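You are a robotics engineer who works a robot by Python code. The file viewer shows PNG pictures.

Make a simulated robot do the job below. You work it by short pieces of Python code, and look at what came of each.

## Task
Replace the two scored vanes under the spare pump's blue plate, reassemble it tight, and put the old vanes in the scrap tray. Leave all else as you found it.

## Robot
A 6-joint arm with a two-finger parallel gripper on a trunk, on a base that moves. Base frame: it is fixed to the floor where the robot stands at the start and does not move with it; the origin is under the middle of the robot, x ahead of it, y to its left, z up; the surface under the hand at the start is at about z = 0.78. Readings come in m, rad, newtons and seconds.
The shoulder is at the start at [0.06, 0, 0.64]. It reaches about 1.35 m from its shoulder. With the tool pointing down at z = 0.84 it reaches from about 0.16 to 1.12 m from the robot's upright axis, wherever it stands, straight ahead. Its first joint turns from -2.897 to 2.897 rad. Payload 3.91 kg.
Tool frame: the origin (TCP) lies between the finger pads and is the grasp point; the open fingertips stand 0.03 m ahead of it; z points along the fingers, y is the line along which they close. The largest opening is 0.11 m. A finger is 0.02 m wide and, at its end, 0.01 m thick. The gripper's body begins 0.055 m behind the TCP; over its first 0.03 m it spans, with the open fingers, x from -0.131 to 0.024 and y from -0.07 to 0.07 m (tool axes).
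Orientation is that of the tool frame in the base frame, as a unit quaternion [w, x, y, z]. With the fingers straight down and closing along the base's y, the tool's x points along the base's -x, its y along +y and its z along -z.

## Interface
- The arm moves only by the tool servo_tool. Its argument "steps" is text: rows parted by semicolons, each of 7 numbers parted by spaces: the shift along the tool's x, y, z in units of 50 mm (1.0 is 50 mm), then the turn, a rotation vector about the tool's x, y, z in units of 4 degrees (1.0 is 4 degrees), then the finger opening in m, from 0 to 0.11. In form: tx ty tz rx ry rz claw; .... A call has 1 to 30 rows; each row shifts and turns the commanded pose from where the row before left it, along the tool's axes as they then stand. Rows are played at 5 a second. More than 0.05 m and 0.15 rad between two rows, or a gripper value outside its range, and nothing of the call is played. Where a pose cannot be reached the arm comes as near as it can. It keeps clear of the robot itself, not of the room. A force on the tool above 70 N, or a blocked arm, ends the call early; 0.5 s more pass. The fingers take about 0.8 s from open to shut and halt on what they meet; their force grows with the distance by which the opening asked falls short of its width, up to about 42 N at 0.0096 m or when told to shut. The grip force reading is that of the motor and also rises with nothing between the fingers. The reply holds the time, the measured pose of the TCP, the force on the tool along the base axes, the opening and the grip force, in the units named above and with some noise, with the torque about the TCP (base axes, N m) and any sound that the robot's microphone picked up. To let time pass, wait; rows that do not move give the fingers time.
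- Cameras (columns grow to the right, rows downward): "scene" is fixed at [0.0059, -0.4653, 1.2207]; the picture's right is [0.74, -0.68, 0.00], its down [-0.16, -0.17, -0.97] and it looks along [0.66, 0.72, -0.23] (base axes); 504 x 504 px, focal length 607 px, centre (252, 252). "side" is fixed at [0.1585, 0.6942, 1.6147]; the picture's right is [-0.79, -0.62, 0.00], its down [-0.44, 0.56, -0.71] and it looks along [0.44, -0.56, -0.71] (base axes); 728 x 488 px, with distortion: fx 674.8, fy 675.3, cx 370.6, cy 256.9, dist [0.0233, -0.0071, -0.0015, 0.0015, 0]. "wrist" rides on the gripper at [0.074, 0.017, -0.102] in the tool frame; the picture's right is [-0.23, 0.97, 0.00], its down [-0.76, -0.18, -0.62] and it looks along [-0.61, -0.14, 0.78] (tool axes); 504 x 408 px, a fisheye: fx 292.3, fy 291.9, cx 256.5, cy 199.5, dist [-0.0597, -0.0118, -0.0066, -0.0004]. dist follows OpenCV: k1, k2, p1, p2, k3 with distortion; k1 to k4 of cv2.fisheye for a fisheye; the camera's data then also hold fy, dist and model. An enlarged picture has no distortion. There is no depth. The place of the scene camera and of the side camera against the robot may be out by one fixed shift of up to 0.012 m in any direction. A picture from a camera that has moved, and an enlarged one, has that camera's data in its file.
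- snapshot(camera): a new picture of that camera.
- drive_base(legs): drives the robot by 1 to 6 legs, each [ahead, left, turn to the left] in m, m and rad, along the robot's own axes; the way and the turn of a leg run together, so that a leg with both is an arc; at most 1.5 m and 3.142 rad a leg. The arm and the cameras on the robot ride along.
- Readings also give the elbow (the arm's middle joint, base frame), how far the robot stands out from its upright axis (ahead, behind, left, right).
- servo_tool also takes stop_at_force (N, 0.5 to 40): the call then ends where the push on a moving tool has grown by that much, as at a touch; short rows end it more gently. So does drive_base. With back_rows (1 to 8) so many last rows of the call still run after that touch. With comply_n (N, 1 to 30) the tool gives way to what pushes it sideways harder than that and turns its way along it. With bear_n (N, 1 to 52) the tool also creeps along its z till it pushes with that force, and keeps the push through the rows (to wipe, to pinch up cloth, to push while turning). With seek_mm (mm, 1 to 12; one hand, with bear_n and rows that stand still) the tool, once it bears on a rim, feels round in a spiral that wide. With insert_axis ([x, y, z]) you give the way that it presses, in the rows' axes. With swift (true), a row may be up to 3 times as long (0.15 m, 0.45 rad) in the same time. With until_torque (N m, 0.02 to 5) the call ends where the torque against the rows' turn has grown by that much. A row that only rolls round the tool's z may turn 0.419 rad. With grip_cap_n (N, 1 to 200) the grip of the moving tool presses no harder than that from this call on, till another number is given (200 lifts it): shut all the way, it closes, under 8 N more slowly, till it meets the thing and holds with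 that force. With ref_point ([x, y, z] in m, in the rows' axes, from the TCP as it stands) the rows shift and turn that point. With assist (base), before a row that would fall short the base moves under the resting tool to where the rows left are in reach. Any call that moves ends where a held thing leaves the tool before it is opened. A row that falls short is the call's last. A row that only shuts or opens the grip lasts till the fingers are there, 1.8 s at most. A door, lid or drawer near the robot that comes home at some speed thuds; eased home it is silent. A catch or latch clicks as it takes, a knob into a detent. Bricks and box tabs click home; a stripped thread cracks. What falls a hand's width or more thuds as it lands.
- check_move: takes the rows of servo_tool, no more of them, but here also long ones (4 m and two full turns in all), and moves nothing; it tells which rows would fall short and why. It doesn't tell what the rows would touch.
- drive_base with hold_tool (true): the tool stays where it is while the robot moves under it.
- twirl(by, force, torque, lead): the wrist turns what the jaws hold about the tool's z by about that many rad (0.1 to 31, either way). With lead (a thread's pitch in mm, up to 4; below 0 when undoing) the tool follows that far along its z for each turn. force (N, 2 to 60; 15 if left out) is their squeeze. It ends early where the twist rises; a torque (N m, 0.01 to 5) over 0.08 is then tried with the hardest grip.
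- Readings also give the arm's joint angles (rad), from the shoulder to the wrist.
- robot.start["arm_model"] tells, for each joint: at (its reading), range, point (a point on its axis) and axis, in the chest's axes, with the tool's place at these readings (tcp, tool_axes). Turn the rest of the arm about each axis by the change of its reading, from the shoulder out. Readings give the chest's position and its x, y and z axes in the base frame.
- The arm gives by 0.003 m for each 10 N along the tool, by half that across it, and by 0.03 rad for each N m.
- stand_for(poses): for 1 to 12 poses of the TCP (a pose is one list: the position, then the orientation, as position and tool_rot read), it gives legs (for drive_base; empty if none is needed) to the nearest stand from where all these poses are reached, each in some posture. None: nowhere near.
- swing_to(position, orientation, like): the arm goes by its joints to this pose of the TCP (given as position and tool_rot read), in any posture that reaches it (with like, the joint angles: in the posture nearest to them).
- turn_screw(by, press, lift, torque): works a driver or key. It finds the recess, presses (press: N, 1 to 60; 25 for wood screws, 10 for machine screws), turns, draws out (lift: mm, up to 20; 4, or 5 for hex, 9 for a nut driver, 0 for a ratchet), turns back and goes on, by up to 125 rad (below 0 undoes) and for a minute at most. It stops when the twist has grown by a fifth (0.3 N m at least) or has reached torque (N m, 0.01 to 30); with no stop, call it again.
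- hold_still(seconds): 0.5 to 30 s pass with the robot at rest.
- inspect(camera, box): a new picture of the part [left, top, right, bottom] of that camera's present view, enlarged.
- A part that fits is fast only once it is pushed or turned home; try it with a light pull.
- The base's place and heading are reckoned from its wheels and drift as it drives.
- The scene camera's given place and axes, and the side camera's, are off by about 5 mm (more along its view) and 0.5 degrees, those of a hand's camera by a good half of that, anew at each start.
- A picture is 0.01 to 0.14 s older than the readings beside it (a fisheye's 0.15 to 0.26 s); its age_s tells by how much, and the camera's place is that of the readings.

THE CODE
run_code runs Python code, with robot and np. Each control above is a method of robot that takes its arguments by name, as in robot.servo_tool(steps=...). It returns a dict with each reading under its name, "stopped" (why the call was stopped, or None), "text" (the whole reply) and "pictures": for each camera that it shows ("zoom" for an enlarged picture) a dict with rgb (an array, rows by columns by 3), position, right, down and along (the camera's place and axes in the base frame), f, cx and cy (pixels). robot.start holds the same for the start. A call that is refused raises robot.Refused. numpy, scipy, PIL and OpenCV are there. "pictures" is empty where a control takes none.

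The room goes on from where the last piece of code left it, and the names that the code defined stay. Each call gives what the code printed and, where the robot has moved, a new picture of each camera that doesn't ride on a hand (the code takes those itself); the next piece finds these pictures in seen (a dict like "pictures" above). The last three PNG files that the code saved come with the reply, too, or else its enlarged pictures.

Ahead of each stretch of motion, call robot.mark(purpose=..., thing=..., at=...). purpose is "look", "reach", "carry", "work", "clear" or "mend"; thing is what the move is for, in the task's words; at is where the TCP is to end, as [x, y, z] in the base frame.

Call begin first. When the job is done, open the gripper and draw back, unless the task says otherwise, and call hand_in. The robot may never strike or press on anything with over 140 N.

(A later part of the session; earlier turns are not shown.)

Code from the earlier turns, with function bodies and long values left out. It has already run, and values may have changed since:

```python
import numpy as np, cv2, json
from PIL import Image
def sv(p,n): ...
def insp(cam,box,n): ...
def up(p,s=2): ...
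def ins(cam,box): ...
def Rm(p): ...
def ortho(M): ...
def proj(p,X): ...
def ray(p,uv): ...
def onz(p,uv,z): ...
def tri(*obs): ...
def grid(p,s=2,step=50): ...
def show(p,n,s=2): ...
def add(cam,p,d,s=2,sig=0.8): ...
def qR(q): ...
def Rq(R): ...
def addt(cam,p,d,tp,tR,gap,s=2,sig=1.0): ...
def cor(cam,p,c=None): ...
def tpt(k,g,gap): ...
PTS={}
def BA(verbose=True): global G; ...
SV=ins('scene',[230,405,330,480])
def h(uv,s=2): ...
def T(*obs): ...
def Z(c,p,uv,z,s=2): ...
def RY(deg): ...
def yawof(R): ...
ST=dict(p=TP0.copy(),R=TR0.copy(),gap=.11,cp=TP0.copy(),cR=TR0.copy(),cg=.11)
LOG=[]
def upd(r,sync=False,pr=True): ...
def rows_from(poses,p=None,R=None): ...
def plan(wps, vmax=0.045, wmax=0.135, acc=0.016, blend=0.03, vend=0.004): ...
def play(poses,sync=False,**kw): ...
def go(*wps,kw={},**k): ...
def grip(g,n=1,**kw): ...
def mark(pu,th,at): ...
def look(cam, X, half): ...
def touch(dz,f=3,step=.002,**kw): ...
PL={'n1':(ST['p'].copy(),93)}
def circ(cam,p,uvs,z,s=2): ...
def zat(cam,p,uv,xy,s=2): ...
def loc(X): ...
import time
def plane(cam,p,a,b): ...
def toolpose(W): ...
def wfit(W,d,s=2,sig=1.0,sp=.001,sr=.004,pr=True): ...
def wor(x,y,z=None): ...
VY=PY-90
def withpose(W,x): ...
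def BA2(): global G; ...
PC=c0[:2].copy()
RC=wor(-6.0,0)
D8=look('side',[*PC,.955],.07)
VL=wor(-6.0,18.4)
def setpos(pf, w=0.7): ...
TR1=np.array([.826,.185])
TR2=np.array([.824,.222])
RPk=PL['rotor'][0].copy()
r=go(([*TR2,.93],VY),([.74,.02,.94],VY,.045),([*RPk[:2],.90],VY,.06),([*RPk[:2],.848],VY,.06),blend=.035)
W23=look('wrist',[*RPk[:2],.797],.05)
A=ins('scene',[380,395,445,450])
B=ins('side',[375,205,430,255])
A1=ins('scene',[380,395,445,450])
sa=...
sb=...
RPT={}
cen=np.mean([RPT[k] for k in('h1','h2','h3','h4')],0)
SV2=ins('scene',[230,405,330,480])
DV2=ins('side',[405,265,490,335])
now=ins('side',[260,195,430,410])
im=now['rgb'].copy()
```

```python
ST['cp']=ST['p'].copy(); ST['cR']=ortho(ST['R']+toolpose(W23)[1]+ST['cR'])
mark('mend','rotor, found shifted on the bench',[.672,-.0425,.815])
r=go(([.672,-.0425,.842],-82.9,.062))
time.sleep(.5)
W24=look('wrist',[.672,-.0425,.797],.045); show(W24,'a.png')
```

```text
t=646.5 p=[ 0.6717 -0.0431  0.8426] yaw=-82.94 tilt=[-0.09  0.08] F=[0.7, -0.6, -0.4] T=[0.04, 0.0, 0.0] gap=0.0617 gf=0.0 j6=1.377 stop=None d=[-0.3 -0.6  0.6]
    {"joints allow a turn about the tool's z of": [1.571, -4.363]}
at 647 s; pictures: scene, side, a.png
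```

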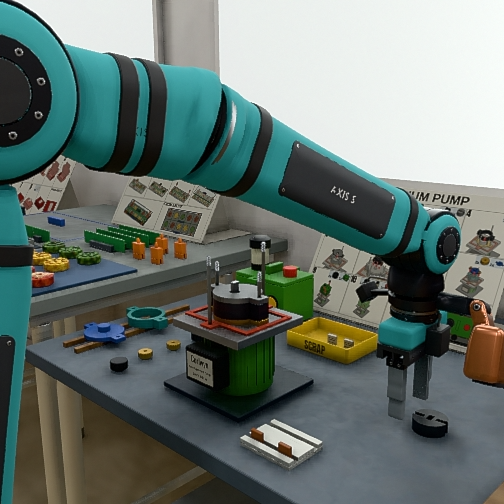

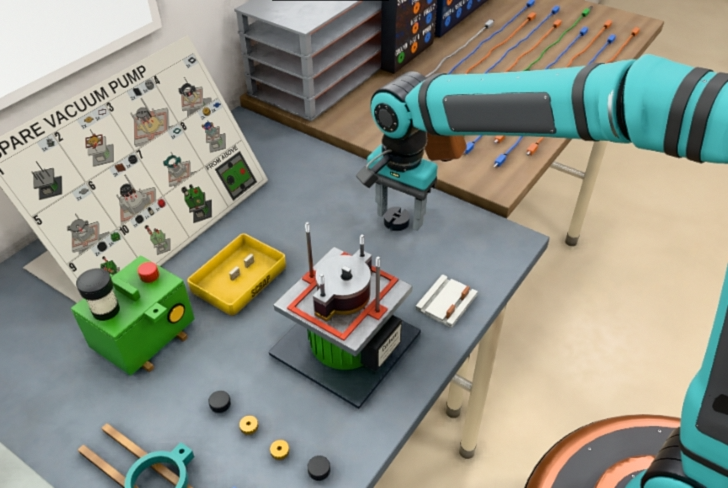

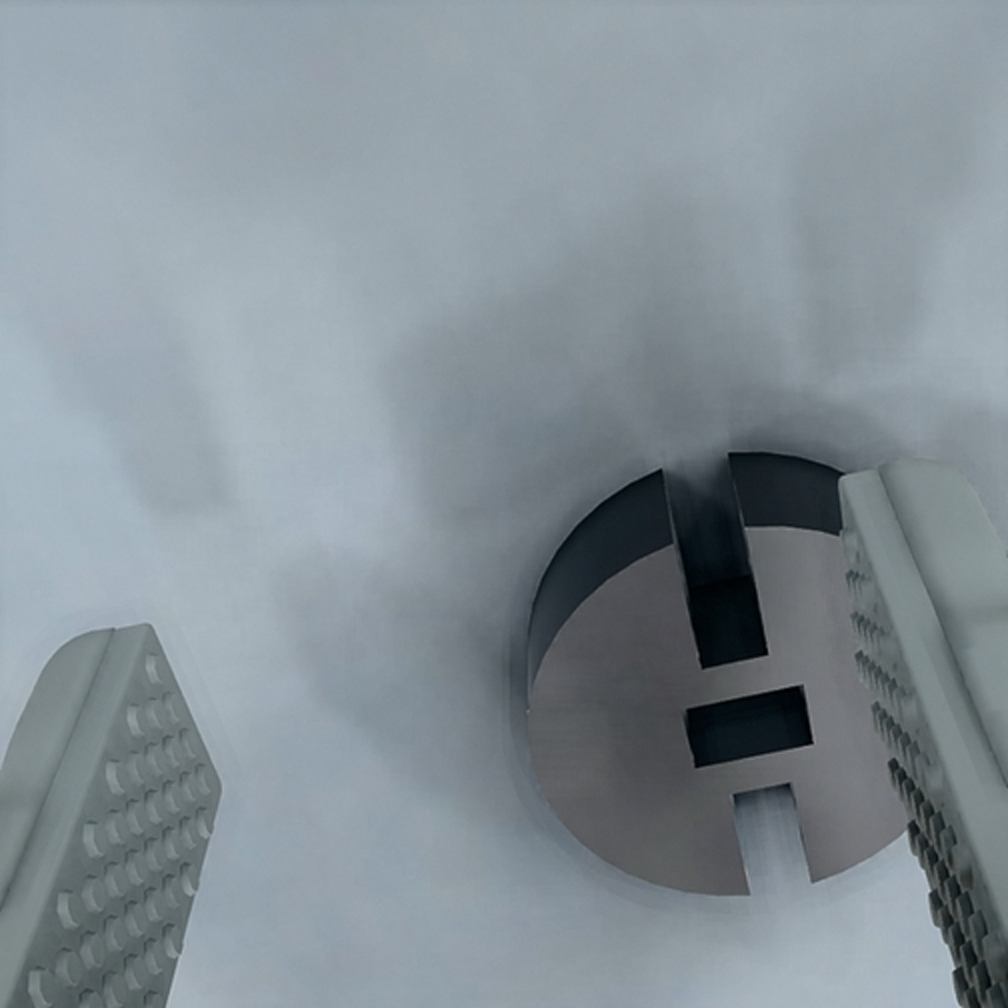

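```python
A=ins('scene',[398,395,462,450]); B=ins('side',[370,195,425,245])
show(A,'a.png',1); show(B,'b.png',1)
print(A['age_s'],B['age_s'],W24['age_s'])
P=[Z('wrist',W24,uv,.797) for uv in[(686,710),(804,685),(814,744),(695,769)]]; print(np.mean(P,0))
S={k:Z('wrist',W24,uv,.797) for k,uv in dict(Lon=(675,544),Lof=(745,526),Ron=(749,894),Rof=(813,883),Lin=(702,669),Lif=(768,655),Rin=(733,795),Rif=(791,782)).items()}
for a,b in(('Lon','Ron'),('Lof','Rof')):
    d=S[a]-S[b]; print(np.degrees(np.arctan2(-d[0],d[1])),np.linalg.norm(d))
```

```text
0.091 0.103 0.238
[ 0.6958 -0.0667  0.797 ]
7.974135383202277 0.04702656488332782
8.515412648026299 0.04742026838710784
at 647 s; pictures: a.png, b.png
```

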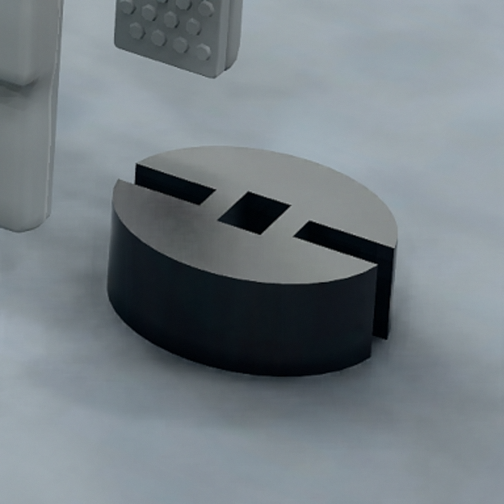

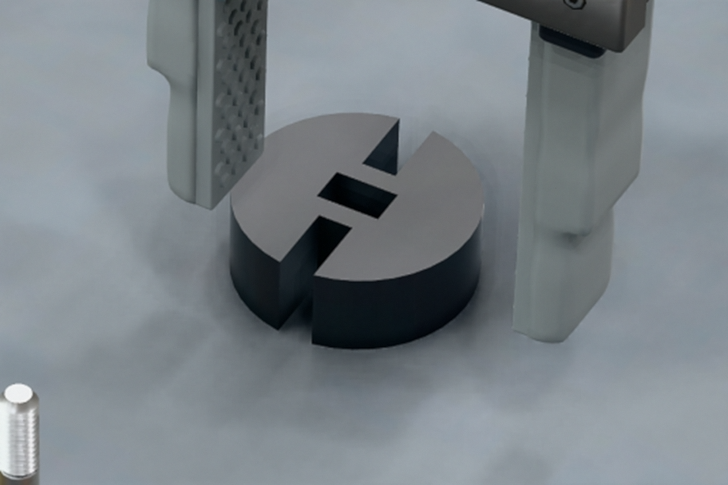

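```python
for a,b in zip([(249,191),(291,205),(260,235),(217,220)],[(317,195),(336,172),(398,195),(379,219)]): print(T(('scene',A,a,1),('side',B,b,1)))
r=robot.hold_still(seconds=.5); upd(r)
A1=ins('scene',[398,395,462,450]); Image.fromarray(np.hstack([A['rgb'],A1['rgb']])).save('a.png')
W25=look('wrist',[.696,-.067,.797],.045); show(W25,'b.png')
```

```text
(array([ 0.6996, -0.0572,  0.7978]), [0.0, 0.0])
(array([ 0.7008, -0.0648,  0.7977]), [0.0, 0.0])
(array([ 0.6877, -0.0667,  0.7977]), [0.0, 0.0])
(array([ 0.6864, -0.059 ,  0.7978]), [0.0, 0.0])
t=647.0 p=[ 0.672  -0.0432  0.8424] yaw=-83.03 tilt=[0.08 0.09] F=[-0.6, -0.2, -0.3] T=[-0.01, 0.0, 0.03] gap=0.0617 gf=0.1 j6=1.379 stop=None d=[ 0.  -0.7  0.4]
    {'mean force': [-0.12, 0.04, -0.3]}
at 647 s; pictures: scene, side, a.png, b.png
```

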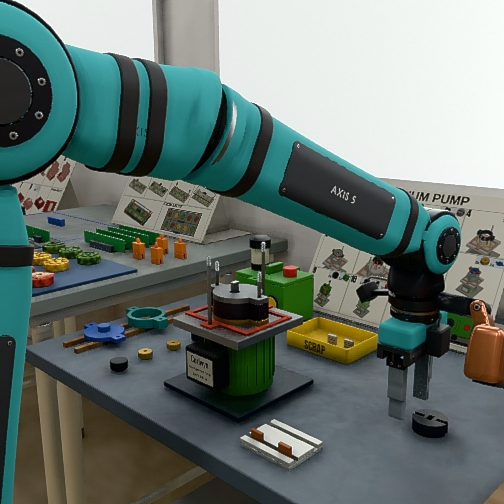

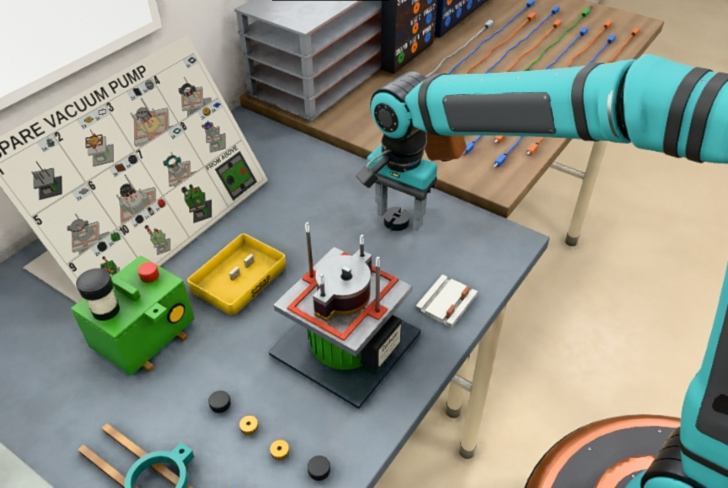

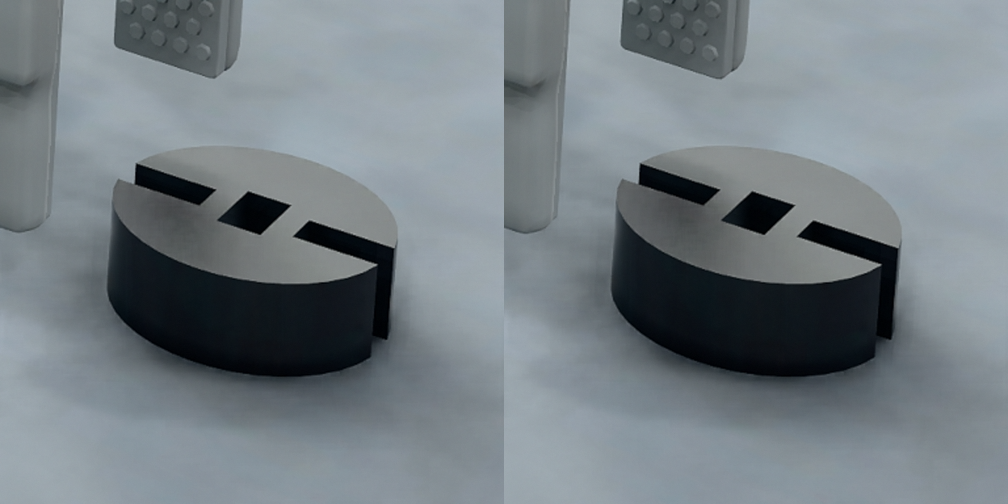

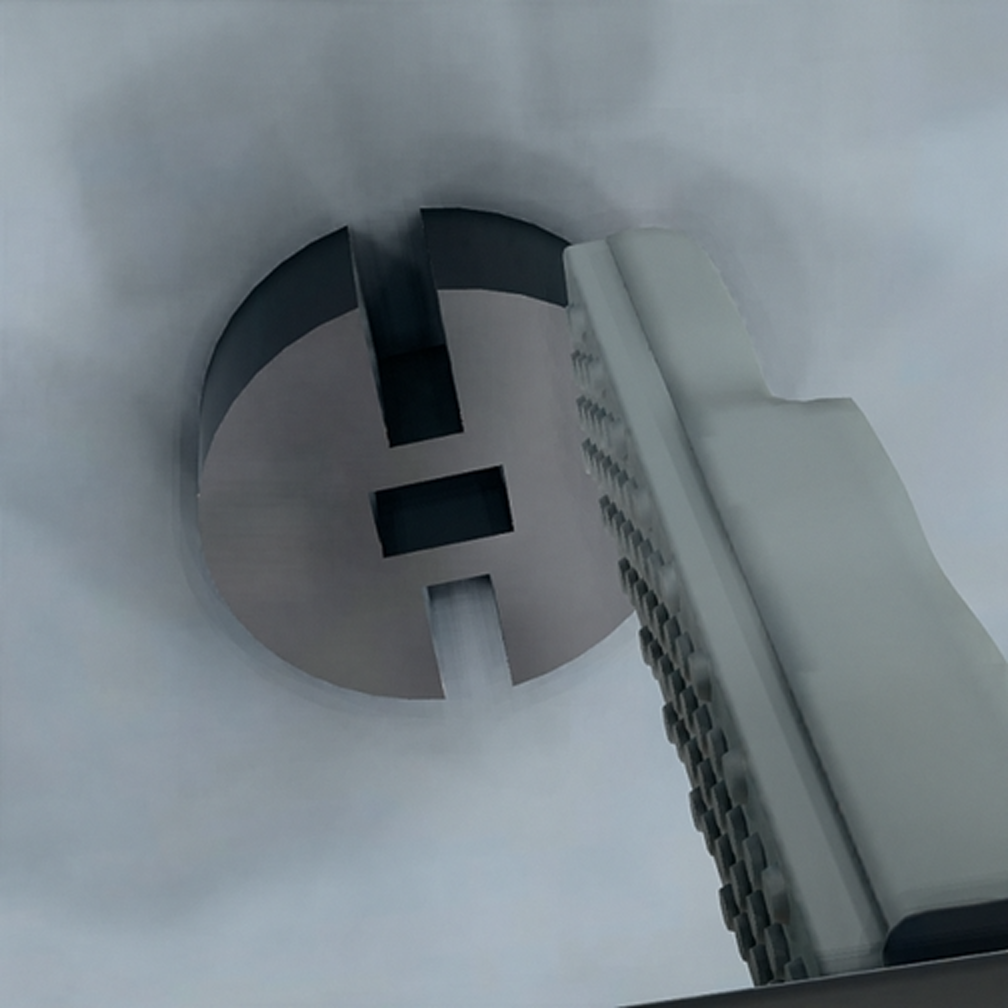

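```python
def rel(W,uvs,ztool):  # points on a plane of the tool frame
    tp,tR=toolpose(W); q=cor('wrist',W); out=[]
    for uv in uvs:
        o,d=ray(q,h(uv)); o=tR.T@(o-tp); d=tR.T@d; out.append(o+d*(ztool-o[2])/d[2])
    return np.array(out)
uv=[(371,492),(503,465),(514,531),(385,558),(358,306),(438,289),(444,699),(513,686)]
for zt in(.044,.045,.046):
    P=rel(W25,uv,zt); print(zt,P[:4].mean(0),P[4:].mean(0),np.linalg.norm(P[4]-P[6]),np.linalg.norm(P[5]-P[7]))
print(toolpose(W24)[0],toolpose(W25)[0],np.degrees(toolpose(W25)[1][:2,2]),yawof(toolpose(W25)[1]))
Pw=np.array([Z('wrist',W25,u,.7975) for u in uv]); print(Pw.mean(0))
d=(Pw[4]+Pw[5]-Pw[6]-Pw[7]); print(np.degrees(np.arctan2(-d[0],d[1])))
```

```text
0.044 [-0.0224  0.0187  0.044 ] [-0.0223  0.0185  0.044 ] 0.046880877862318655 0.046772874115625473
0.045 [-0.023   0.0187  0.045 ] [-0.023   0.0185  0.045 ] 0.047217096873900785 0.04710831854885889
0.046 [-0.0237  0.0187  0.046 ] [-0.0236  0.0185  0.046 ] 0.04755331588548292 0.04744376298209232
[ 0.6723 -0.044   0.8427] [ 0.6726 -0.0441  0.8425] [-0.0099 -0.0868] -83.01484576424947
[ 0.6939 -0.0648  0.7975]
7.96107668093542
at 647 s; pictures: none, as the robot has not moved
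```

```python
tg=ST['cp']+ST['cR']@np.array([-.0229,.0186,0])
mark('mend','rotor, found shifted on the bench',[*tg[:2],.815])
r=go(([*tg[:2],.838],-82,.062),([*tg[:2],.8148],-82,.06),blend=.008,vmax=.02)
r=grip(0.0,grip_cap_n=25)
assert .046<r['finger_gap']<.049
mark('carry','rotor back onto its shaft',[*RC,.975])
r=go(([*tg[:2],.92],-82),([.64,.03,1.05],-84),([*RC,1.06],VY),([*RC,.9965],VY),blend=.03,vmax=.04)
r=robot.hold_still(seconds=.5); upd(r)
W26=look('wrist',[*RC,.965],.065); show(W26,'a.png')
S9=look('scene',[*PC,.96],.05); show(S9,'b.png')
D9=look('side',[*PC,.96],.07); show(D9,'c.png')
```

```text
t=649.0 p=[ 0.6934 -0.0628  0.8165] yaw=-82.13 tilt=[ 0.01 -0.16] F=[0.3, 0.2, 0.3] T=[0.01, -0.02, 0.02] gap=0.0617 gf=0.2 j6=1.335 stop=None d=[0.1 0.1 1.7]
    {"joints allow a turn about the tool's z of": [1.571, -4.363]}
t=650.1 p=[ 0.694  -0.0633  0.8154] yaw=-82.13 tilt=[-0.08 -0.09] F=[-0.2, 0.7, 0.6] T=[-0.01, 0.01, -0.04] gap=0.0471 gf=24.9 j6=1.335 stop=None d=[ 0.7 -0.4  0.6]
    {'mean force': [0.02, -0.11, -0.15], "joints allow a turn about the tool's z of": [1.571, -4.363]}
t=654.4 p=[0.5816 0.214  0.998 ] yaw=-86.35 tilt=[-0.08 -0.08] F=[-0.4, 0.4, -2.1] T=[-0.01, -0.02, 0.0] gap=0.0471 gf=24.4 j6=1.901 stop=None d=[ 1.2 -0.   1.5]
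    {"joints allow a turn about the tool's z of": [1.047, -4.887]}
t=654.9 p=[0.5816 0.214  0.9981] yaw=-86.35 tilt=[-0.08 -0.08] F=[0.0, -0.4, -2.2] T=[0.01, -0.02, 0.0] gap=0.0471 gf=24.0 j6=1.901 stop=None d=[ 1.2 -0.   1.6]
    {'mean force': [-0.16, 0.05, -2.16]}
at 655 s; pictures: scene, side, a.png, b.png, c.png
```

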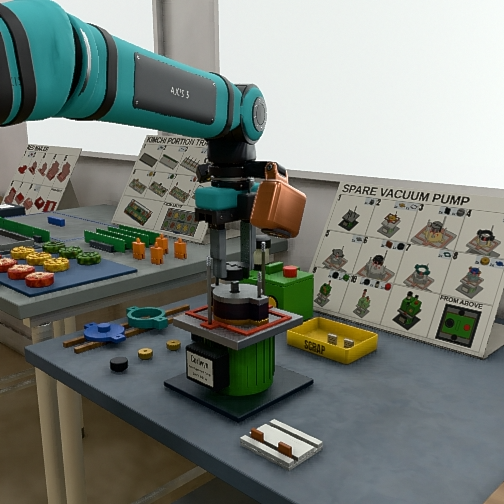

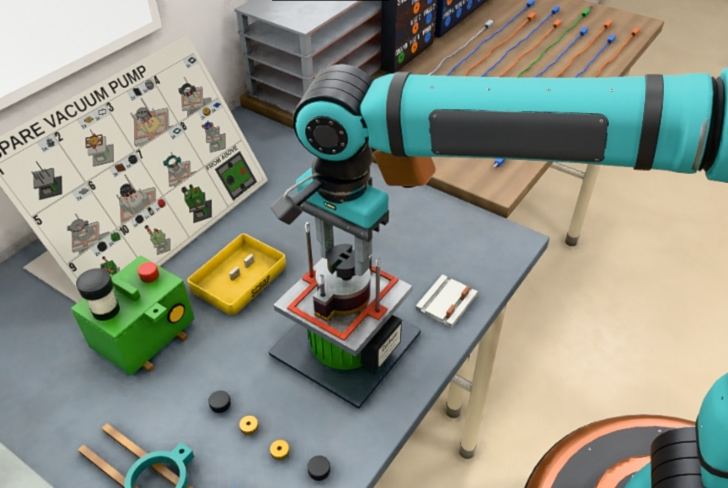

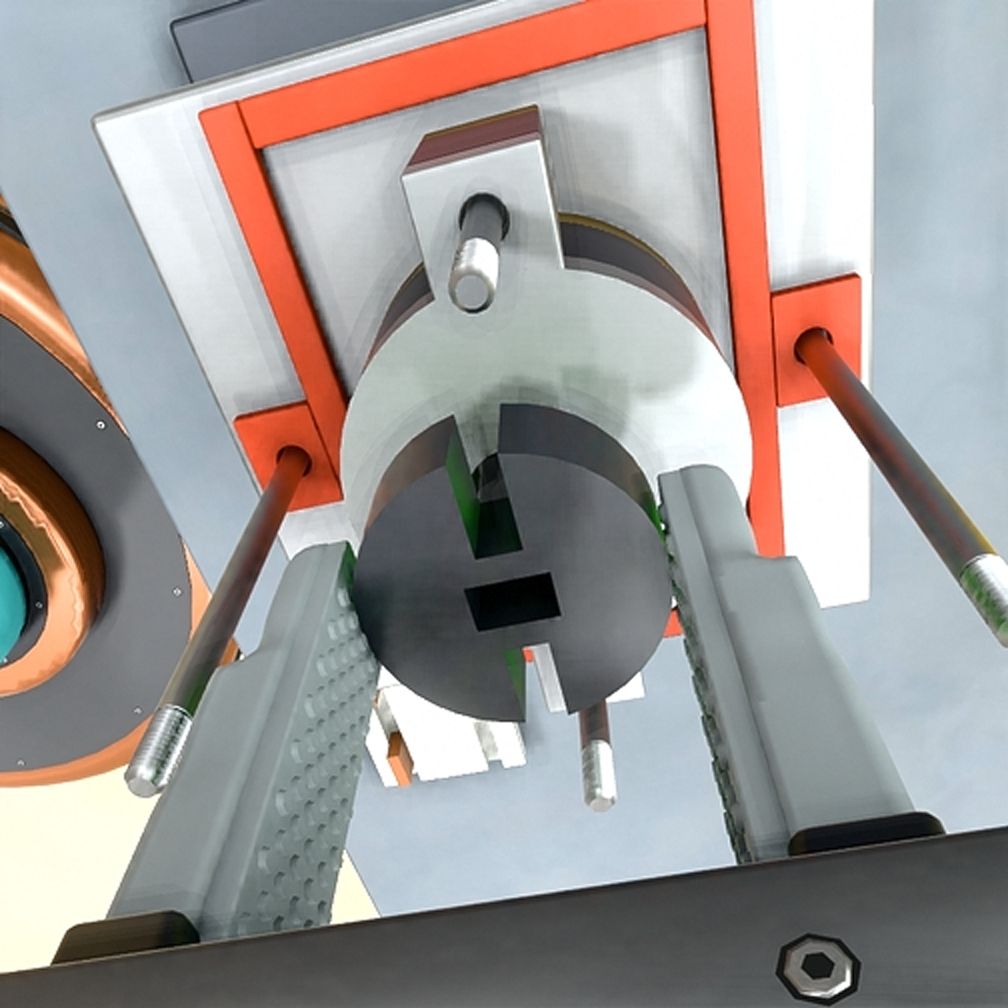

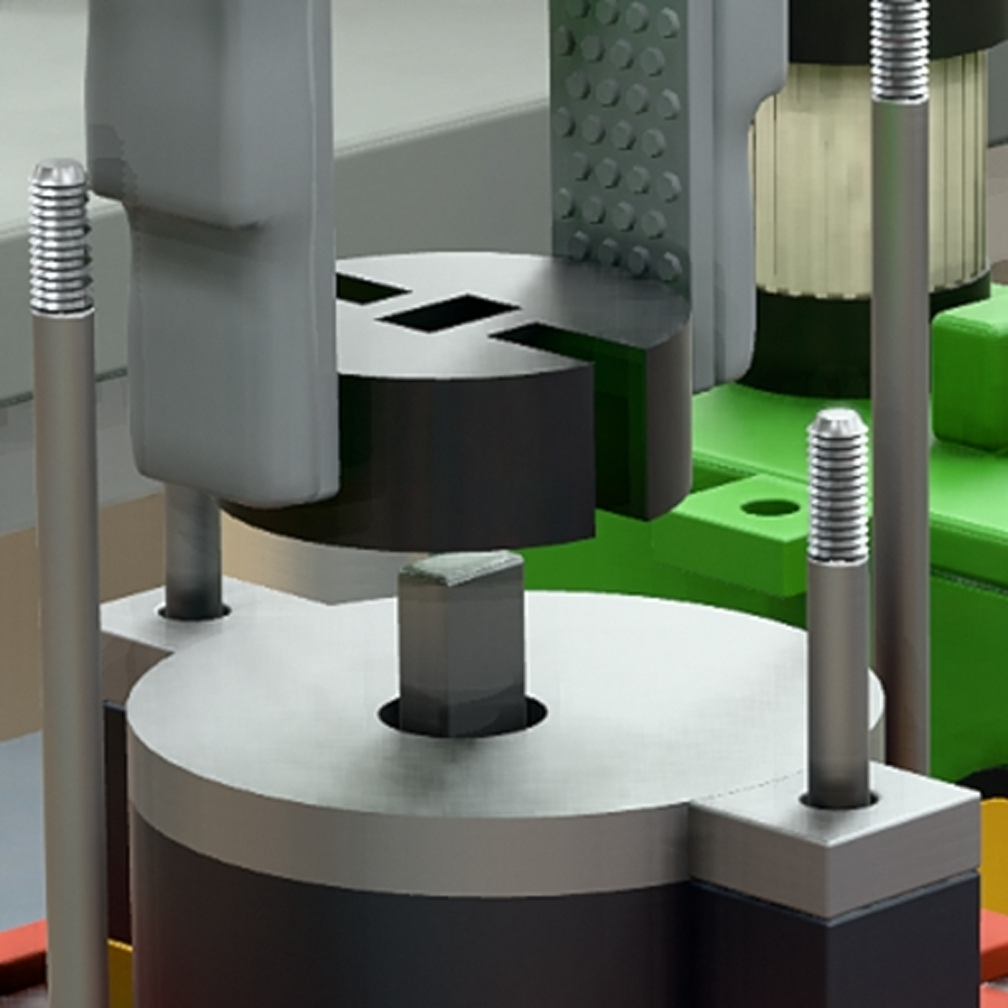

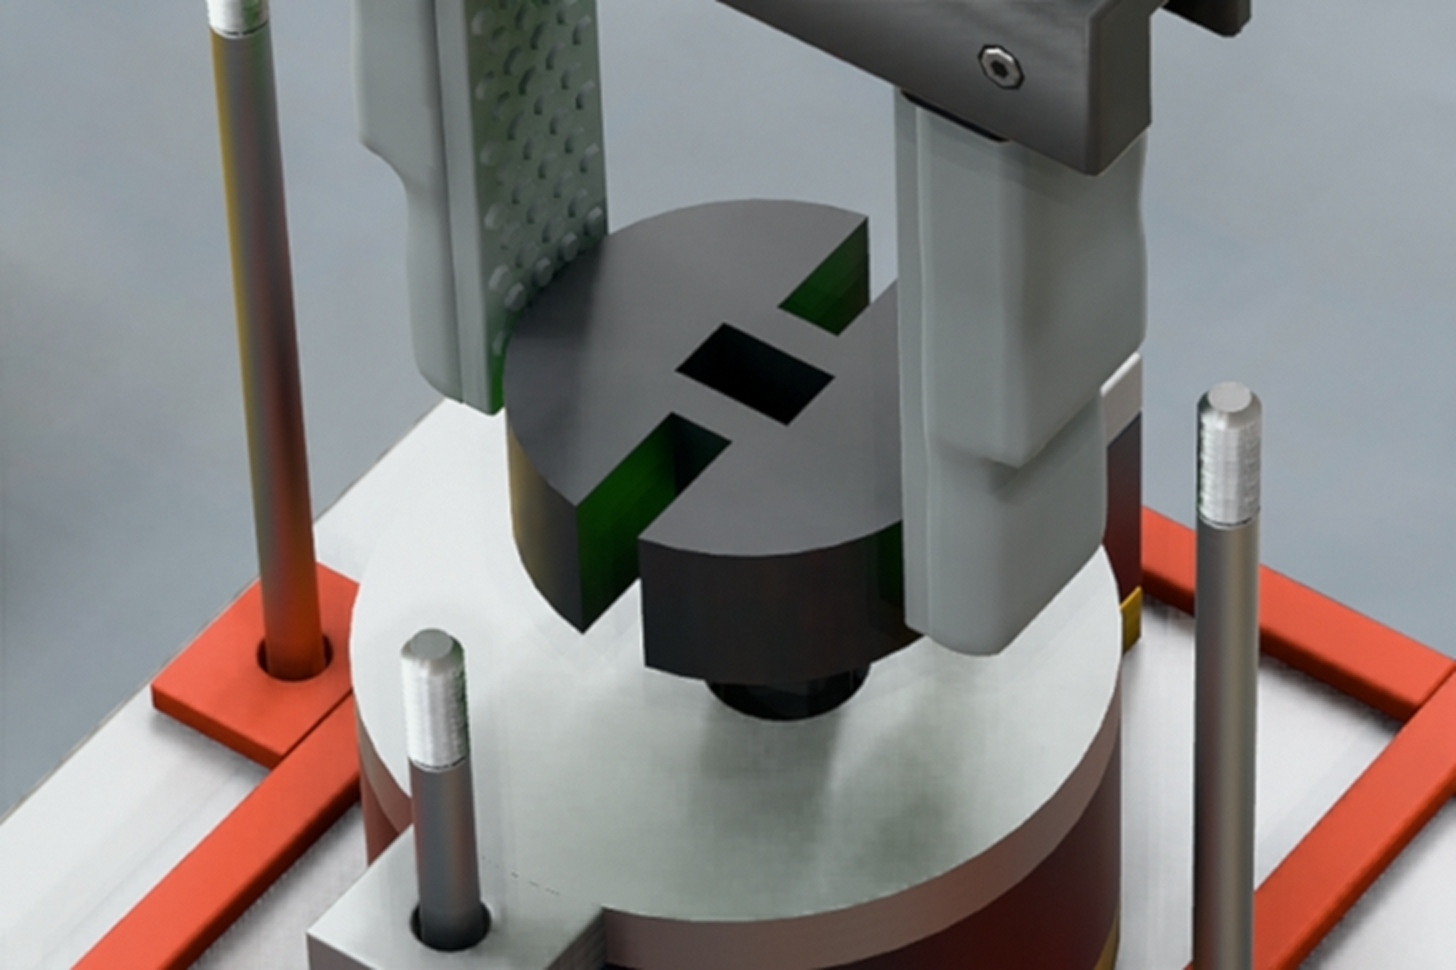

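```python
X0,e0=T(('scene',S9,(462,317.2),2),('side',D9,(772.8,361),2)); X1,e1=T(('scene',S9,(449.2,313.2),2),('side',D9,(755.5,373.8),2))
XS,es=T(('scene',S9,(461,567),2),('side',D8,(776,505),2))
print(X0,loc(X0),e0,X1,loc(X1),e1,XS,loc(XS),es)
d=Z('side',D9,(640,538),X1[2])-Z('side',D9,(838,336),X1[2]); print(np.degrees(np.arctan2(-d[0],d[1])))
d=Z('side',D9,(578,505),X1[2])-Z('side',D9,(868,216),X1[2]); print(np.degrees(np.arctan2(-d[0],d[1])))
d=Z('side',D9,(594,492),X0[2])-Z('side',D9,(887,204),X0[2]); print('liftoff',np.degrees(np.arctan2(-d[0],d[1])))
q26,p26,R26=wfit(W26,dict(tL=(470,291),tR=(600,804),sF=(141,784),fFL=(92,118),fBR=(870,600),gFL=(198,113),tabL=(233,418)))
```

```text
[0.5809 0.214  0.9805] [ -5.5  -0.  980.5] [0.0, 0.0] [0.5812 0.2163 0.9804] [ -5.1   2.2 980.4] [0.0, 0.0] [0.5805 0.214  0.9551] [ -5.9  -0.  955.1] [0.2, 0.2]
4.278952384136567
3.896671788870325
liftoff 3.4995043688280187
read [0.5815 0.2154 0.9986] fit [0.5814 0.2161 0.9989] yaw -86.41 tilt [-0.2   0.08] res [-0.1 -0.4  0.2 -0.2  0.2  0.4 -0.8 -0.9 -0.7  0.1  0.3  0.4  0.7  0.8]
at 655 s; pictures: none, as the robot has not moved
```

```python
d=XS-X1; p=ST['cp']+np.array([d[0],d[1],-.004])
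r=play([(ST['cp']+np.array([d[0]*.7,d[1]*.7,-.002]),RY(VY-.35),0),(p,RY(VY-.5),0)])
r=touch(-.024,f=4)
A=look('side',[*PC,.96],.07); show(A,'a.png')
B=look('scene',[*PC,.96],.05); show(B,'b.png')
```

```text
t=655.7 p=[0.581  0.2138 0.9944] yaw=-86.84 tilt=[ 0.25 -0.4 ] F=[0.9, -0.9, -1.4] T=[0.01, 0.03, 0.0] gap=0.0471 gf=24.4 j6=1.908 stop=None d=[1.3 2.  1.9]
    {"joints allow a turn about the tool's z of": [1.047, -4.887]}
t=657.3 p=[0.5818 0.214  0.9879] yaw=-86.92 tilt=[0.16 0.  ] F=[-0.1, 2.6, -3.3] T=[0.1, 0.01, 0.02] gap=0.0471 gf=24.3 j6=1.906 stop=stopped in row 6: the force on the tool changed by as much as was asked; the commanded pose now lies on the row's line, as far along as the tool got d=[0. 0. 0.]
    {"joints allow a turn about the tool's z of": [1.047, -4.887], 'stopped in row 6': "the force on the tool changed by as much as was asked; the commanded pose now lies on the row's line, as far along as the tool got"}
at 657 s; pictures: scene, side, a.png, b.png
```

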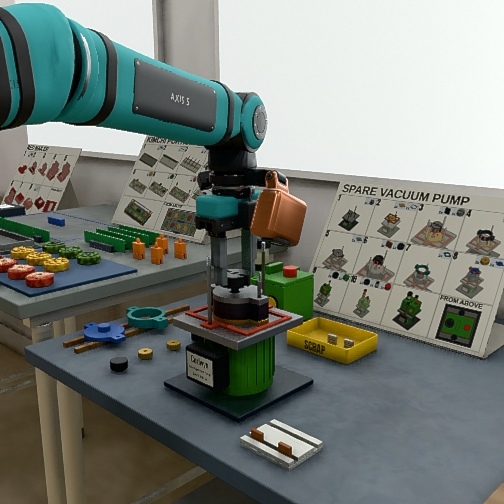

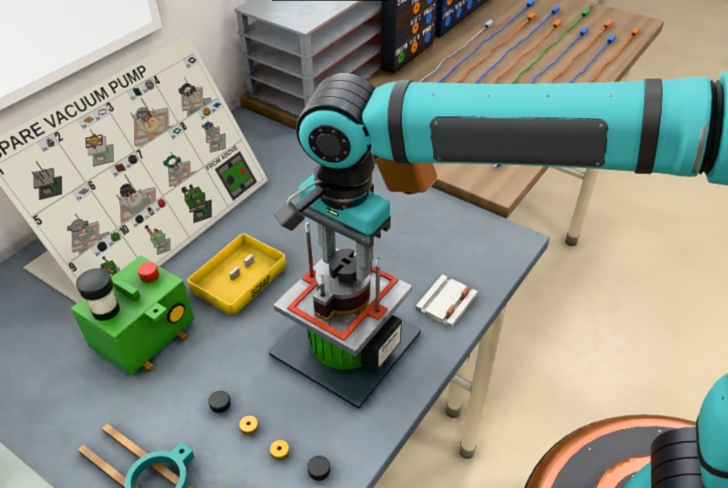

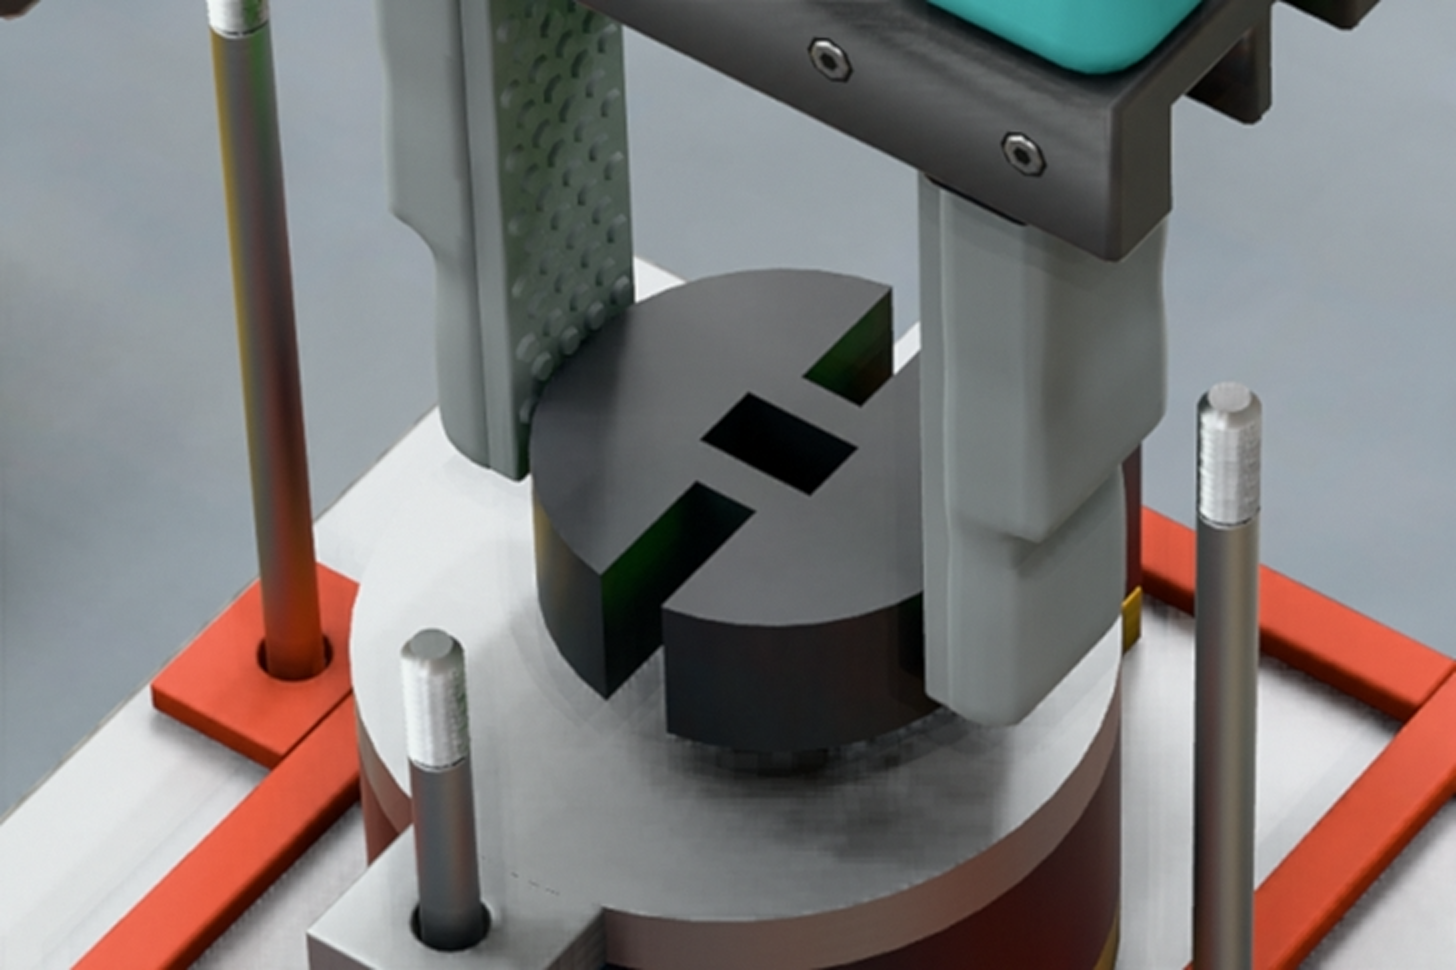

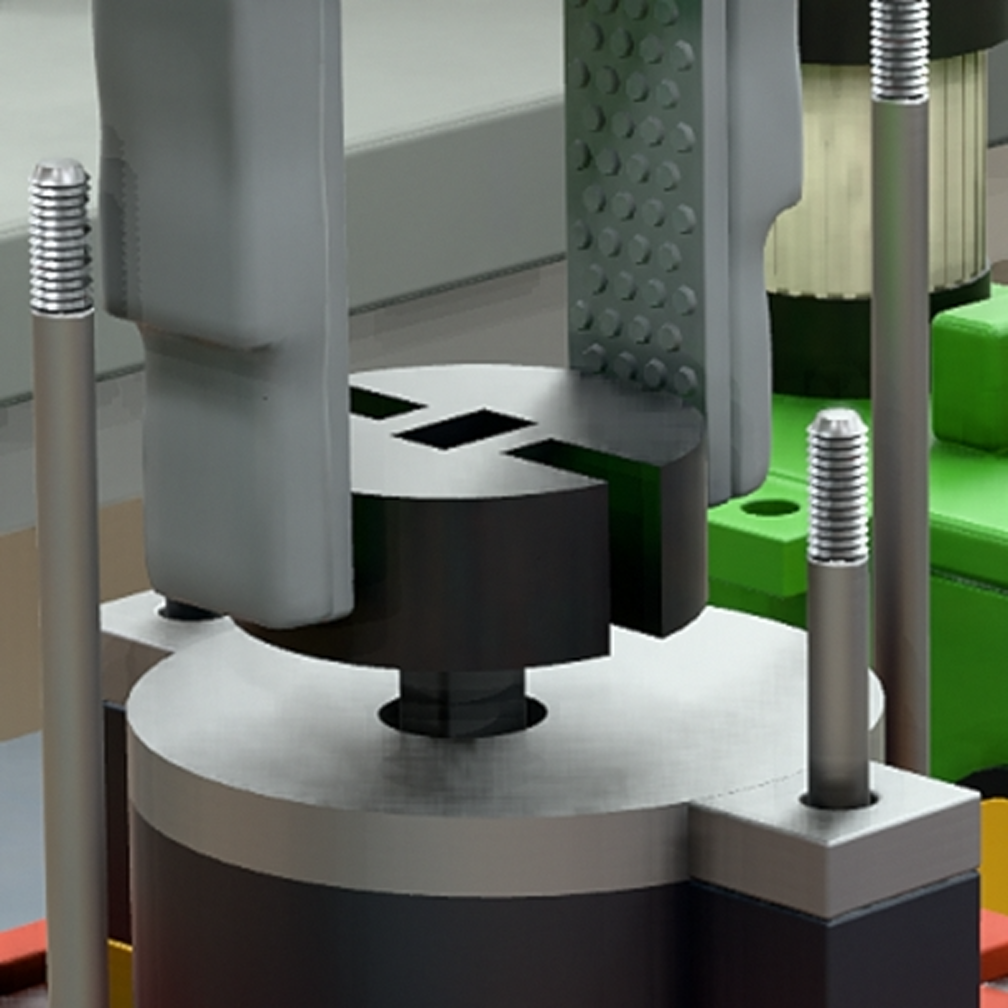

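```python
print(loc(T(('scene',B,(464.5,429.5),2),('side',A,(779,443.5),2))[0]))
p=ST['cp'].copy()
r=play([(p+np.array([0,.0006,-.002*(i+1)]),ST['cR'],0) for i in range(9)],stop_at_force=7)
A=look('side',[*PC,.96],.07); show(A,'a.png')
B=look('scene',[*PC,.96],.05); show(B,'b.png')
```

```text
[ -5.7  -0.4 969.2]
t=659.7 p=[0.5801 0.2124 0.9748] yaw=-86.92 tilt=[ 0.09 -0.24] F=[-0.5, 0.3, -1.7] T=[0.04, 0.02, 0.01] gap=0.0471 gf=24.8 j6=1.908 stop=stopped in row 9: the force on the tool changed by as much as was asked; the commanded pose now lies on the row's line, as far along as the tool got d=[0. 0. 0.]
    {"joints allow a turn about the tool's z of": [1.047, -4.887], 'stopped in row 9': "the force on the tool changed by as much as was asked; the commanded pose now lies on the row's line, as far along as the tool got"}
at 660 s; pictures: scene, side, a.png, b.png
```

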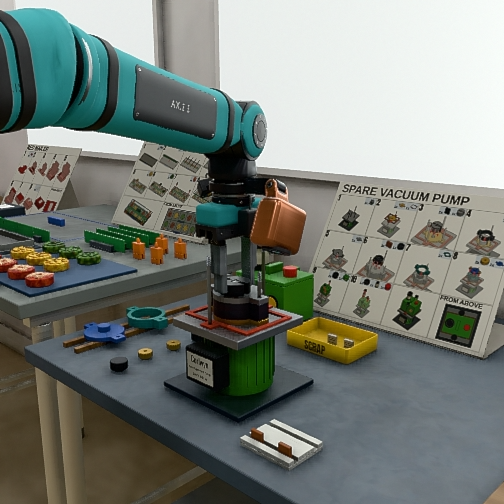

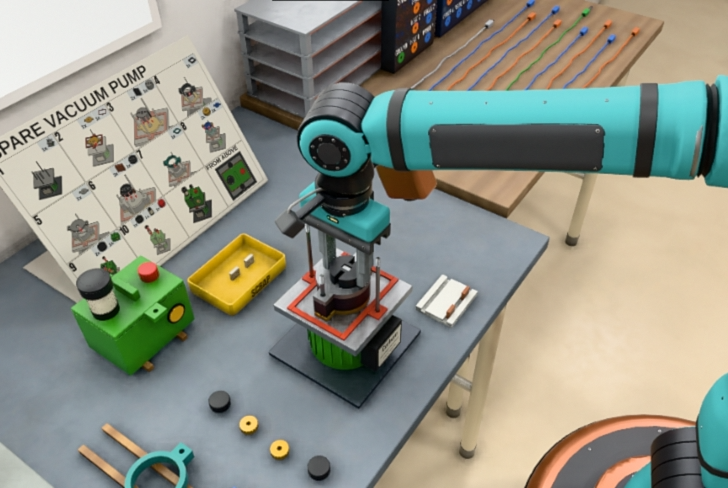

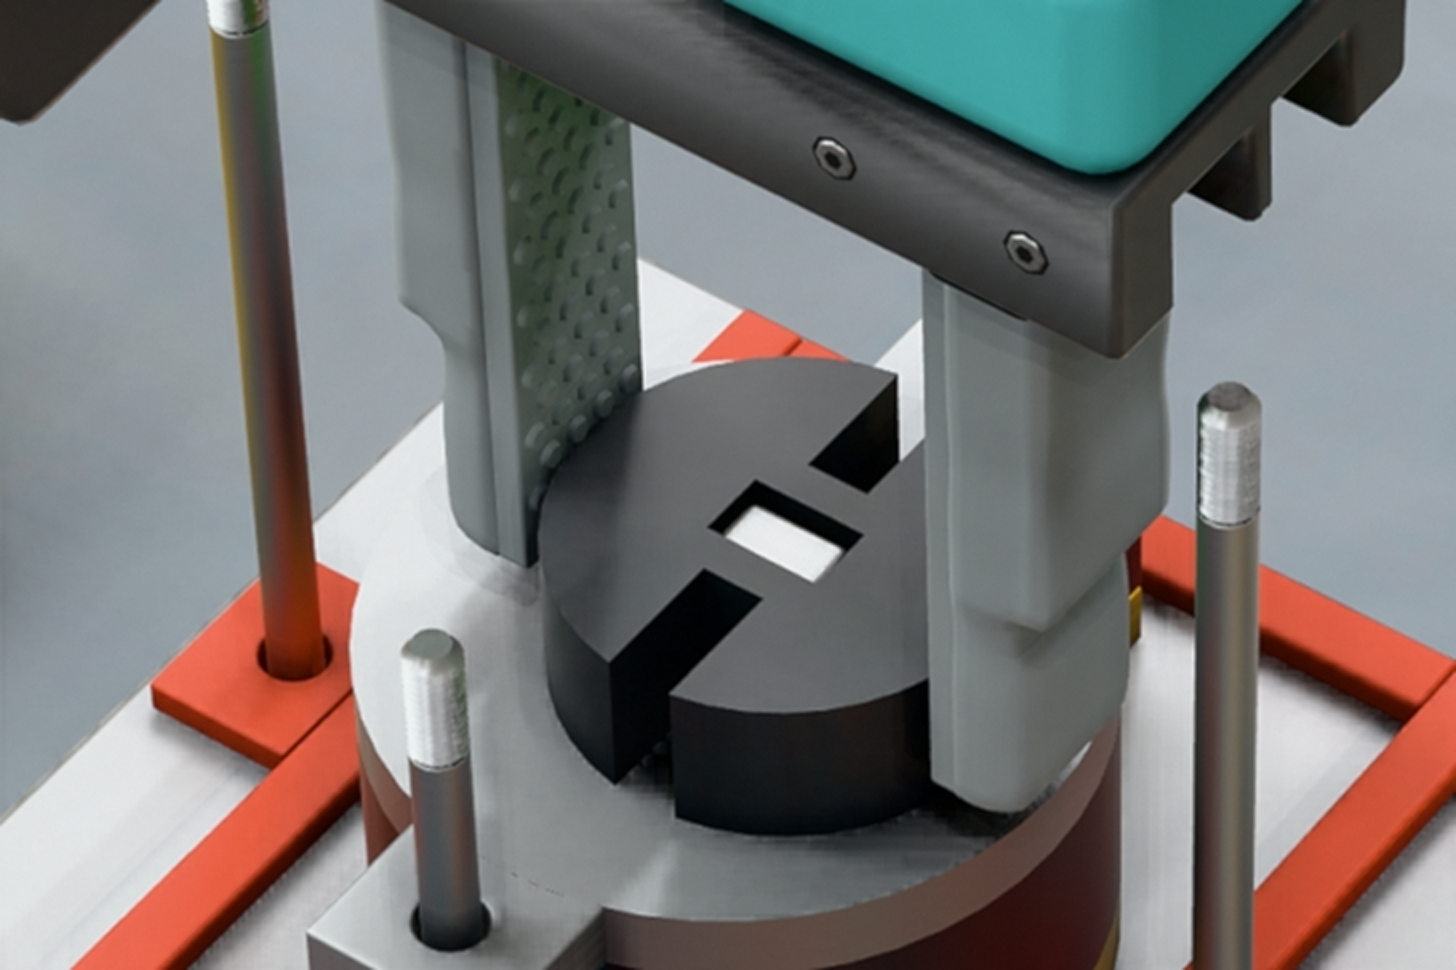

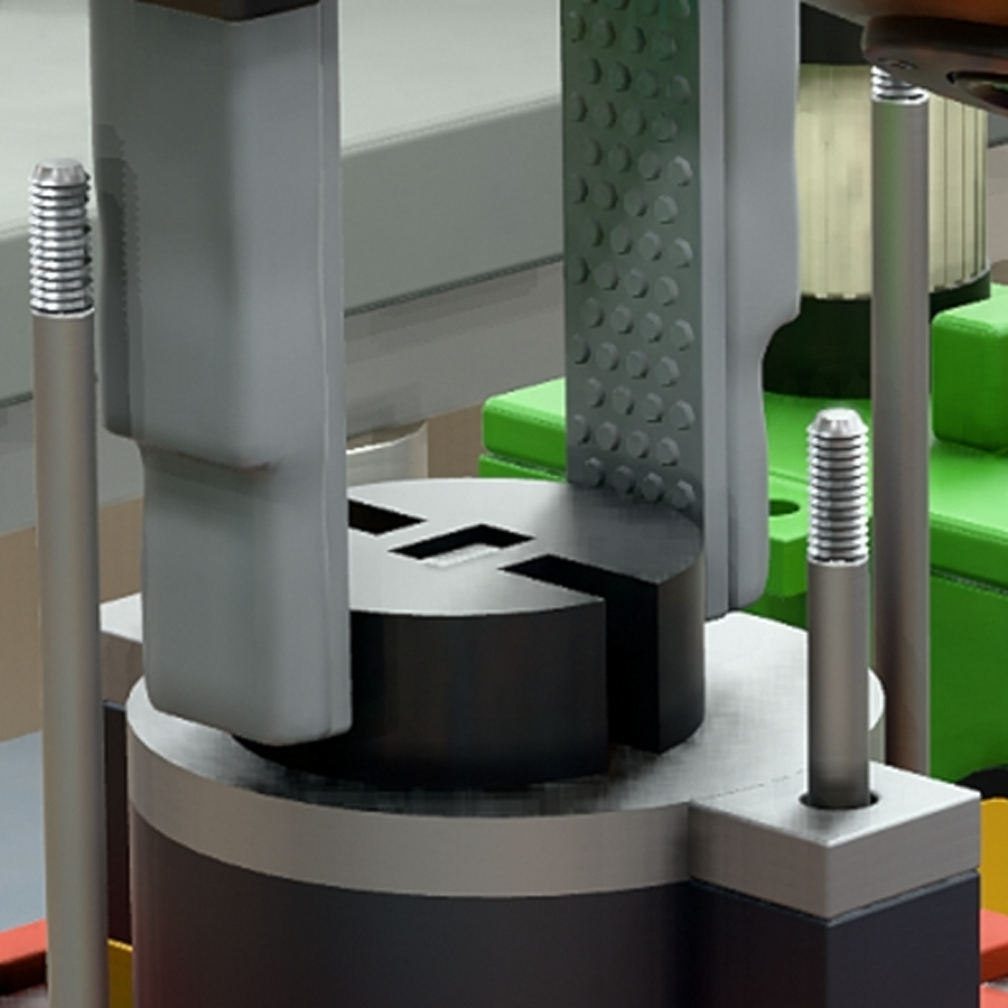

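```python
print('rotor',loc(T(('scene',B,(460.5,545),2),('side',A,(785.5,531),2))[0]))
V1=T(('scene',SV2,(277,264),1),('side',DV2,(488,172),1))[0]; V2=T(('scene',SV2,(138,193),1),('side',DV2,(387,300),1))[0]; print(V1,V2)
mark('clear','rotor',[*RC,1.02])
r=grip(.056)
ST['cp']=np.array([.5808,.2138,.9748]); ST['cR']=RY(-86.9)
mark('reach','first new vane',[*V2[:2],.825])
r=go(([*RC,1.06],VY),([.505,.08,1.05],VY,.03),([*V2[:2],.95],VY,.018),([*V2[:2],.848],VY,.018),blend=.03)
r=robot.hold_still(seconds=.5); upd(r)
W27=look('wrist',[V2[0],V2[1]-.015,.80],.05); show(W27,'a.png')
S10=look('scene',[*PC,.955],.05); show(S10,'b.png')
D10=look('side',[*PC,.955],.07); show(D10,'c.png')
```

```text
rotor [ -6.2  -0.2 957.4]
[0.4938 0.0206 0.8022] [0.4909 0.0684 0.8025]
t=660.3 p=[0.5809 0.2126 0.9752] yaw=-86.92 tilt=[ 0.09 -0.24] F=[0.1, -0.8, -0.5] T=[-0.01, 0.03, 0.02] gap=0.0565 gf=0.0 j6=1.906 stop=None d=[0.8 0.2 0.4]
    {'mean force': [-0.42, 0.22, -0.97], "joints allow a turn about the tool's z of": [1.047, -4.887]}
t=663.6 p=[0.4893 0.0663 0.8488] yaw=-86.76 tilt=[ 0.09 -0.24] F=[0.6, 0.1, 0.1] T=[-0.03, 0.0, 0.02] gap=0.0184 gf=0.0 j6=1.67 stop=None d=[-1.6 -2.1  0.8]
    {"joints allow a turn about the tool's z of": [1.222, -4.538]}
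t=664.1 p=[0.4892 0.0664 0.8487] yaw=-86.76 tilt=[ 0.09 -0.24] F=[0.5, 0.1, 0.0] T=[0.01, -0.01, -0.04] gap=0.0184 gf=0.0 j6=1.67 stop=None d=[-1.7 -2.   0.7]
    {'mean force': [0.22, -0.42, 0.29]}
at 664 s; pictures: scene, side, a.png, b.png, c.png
```

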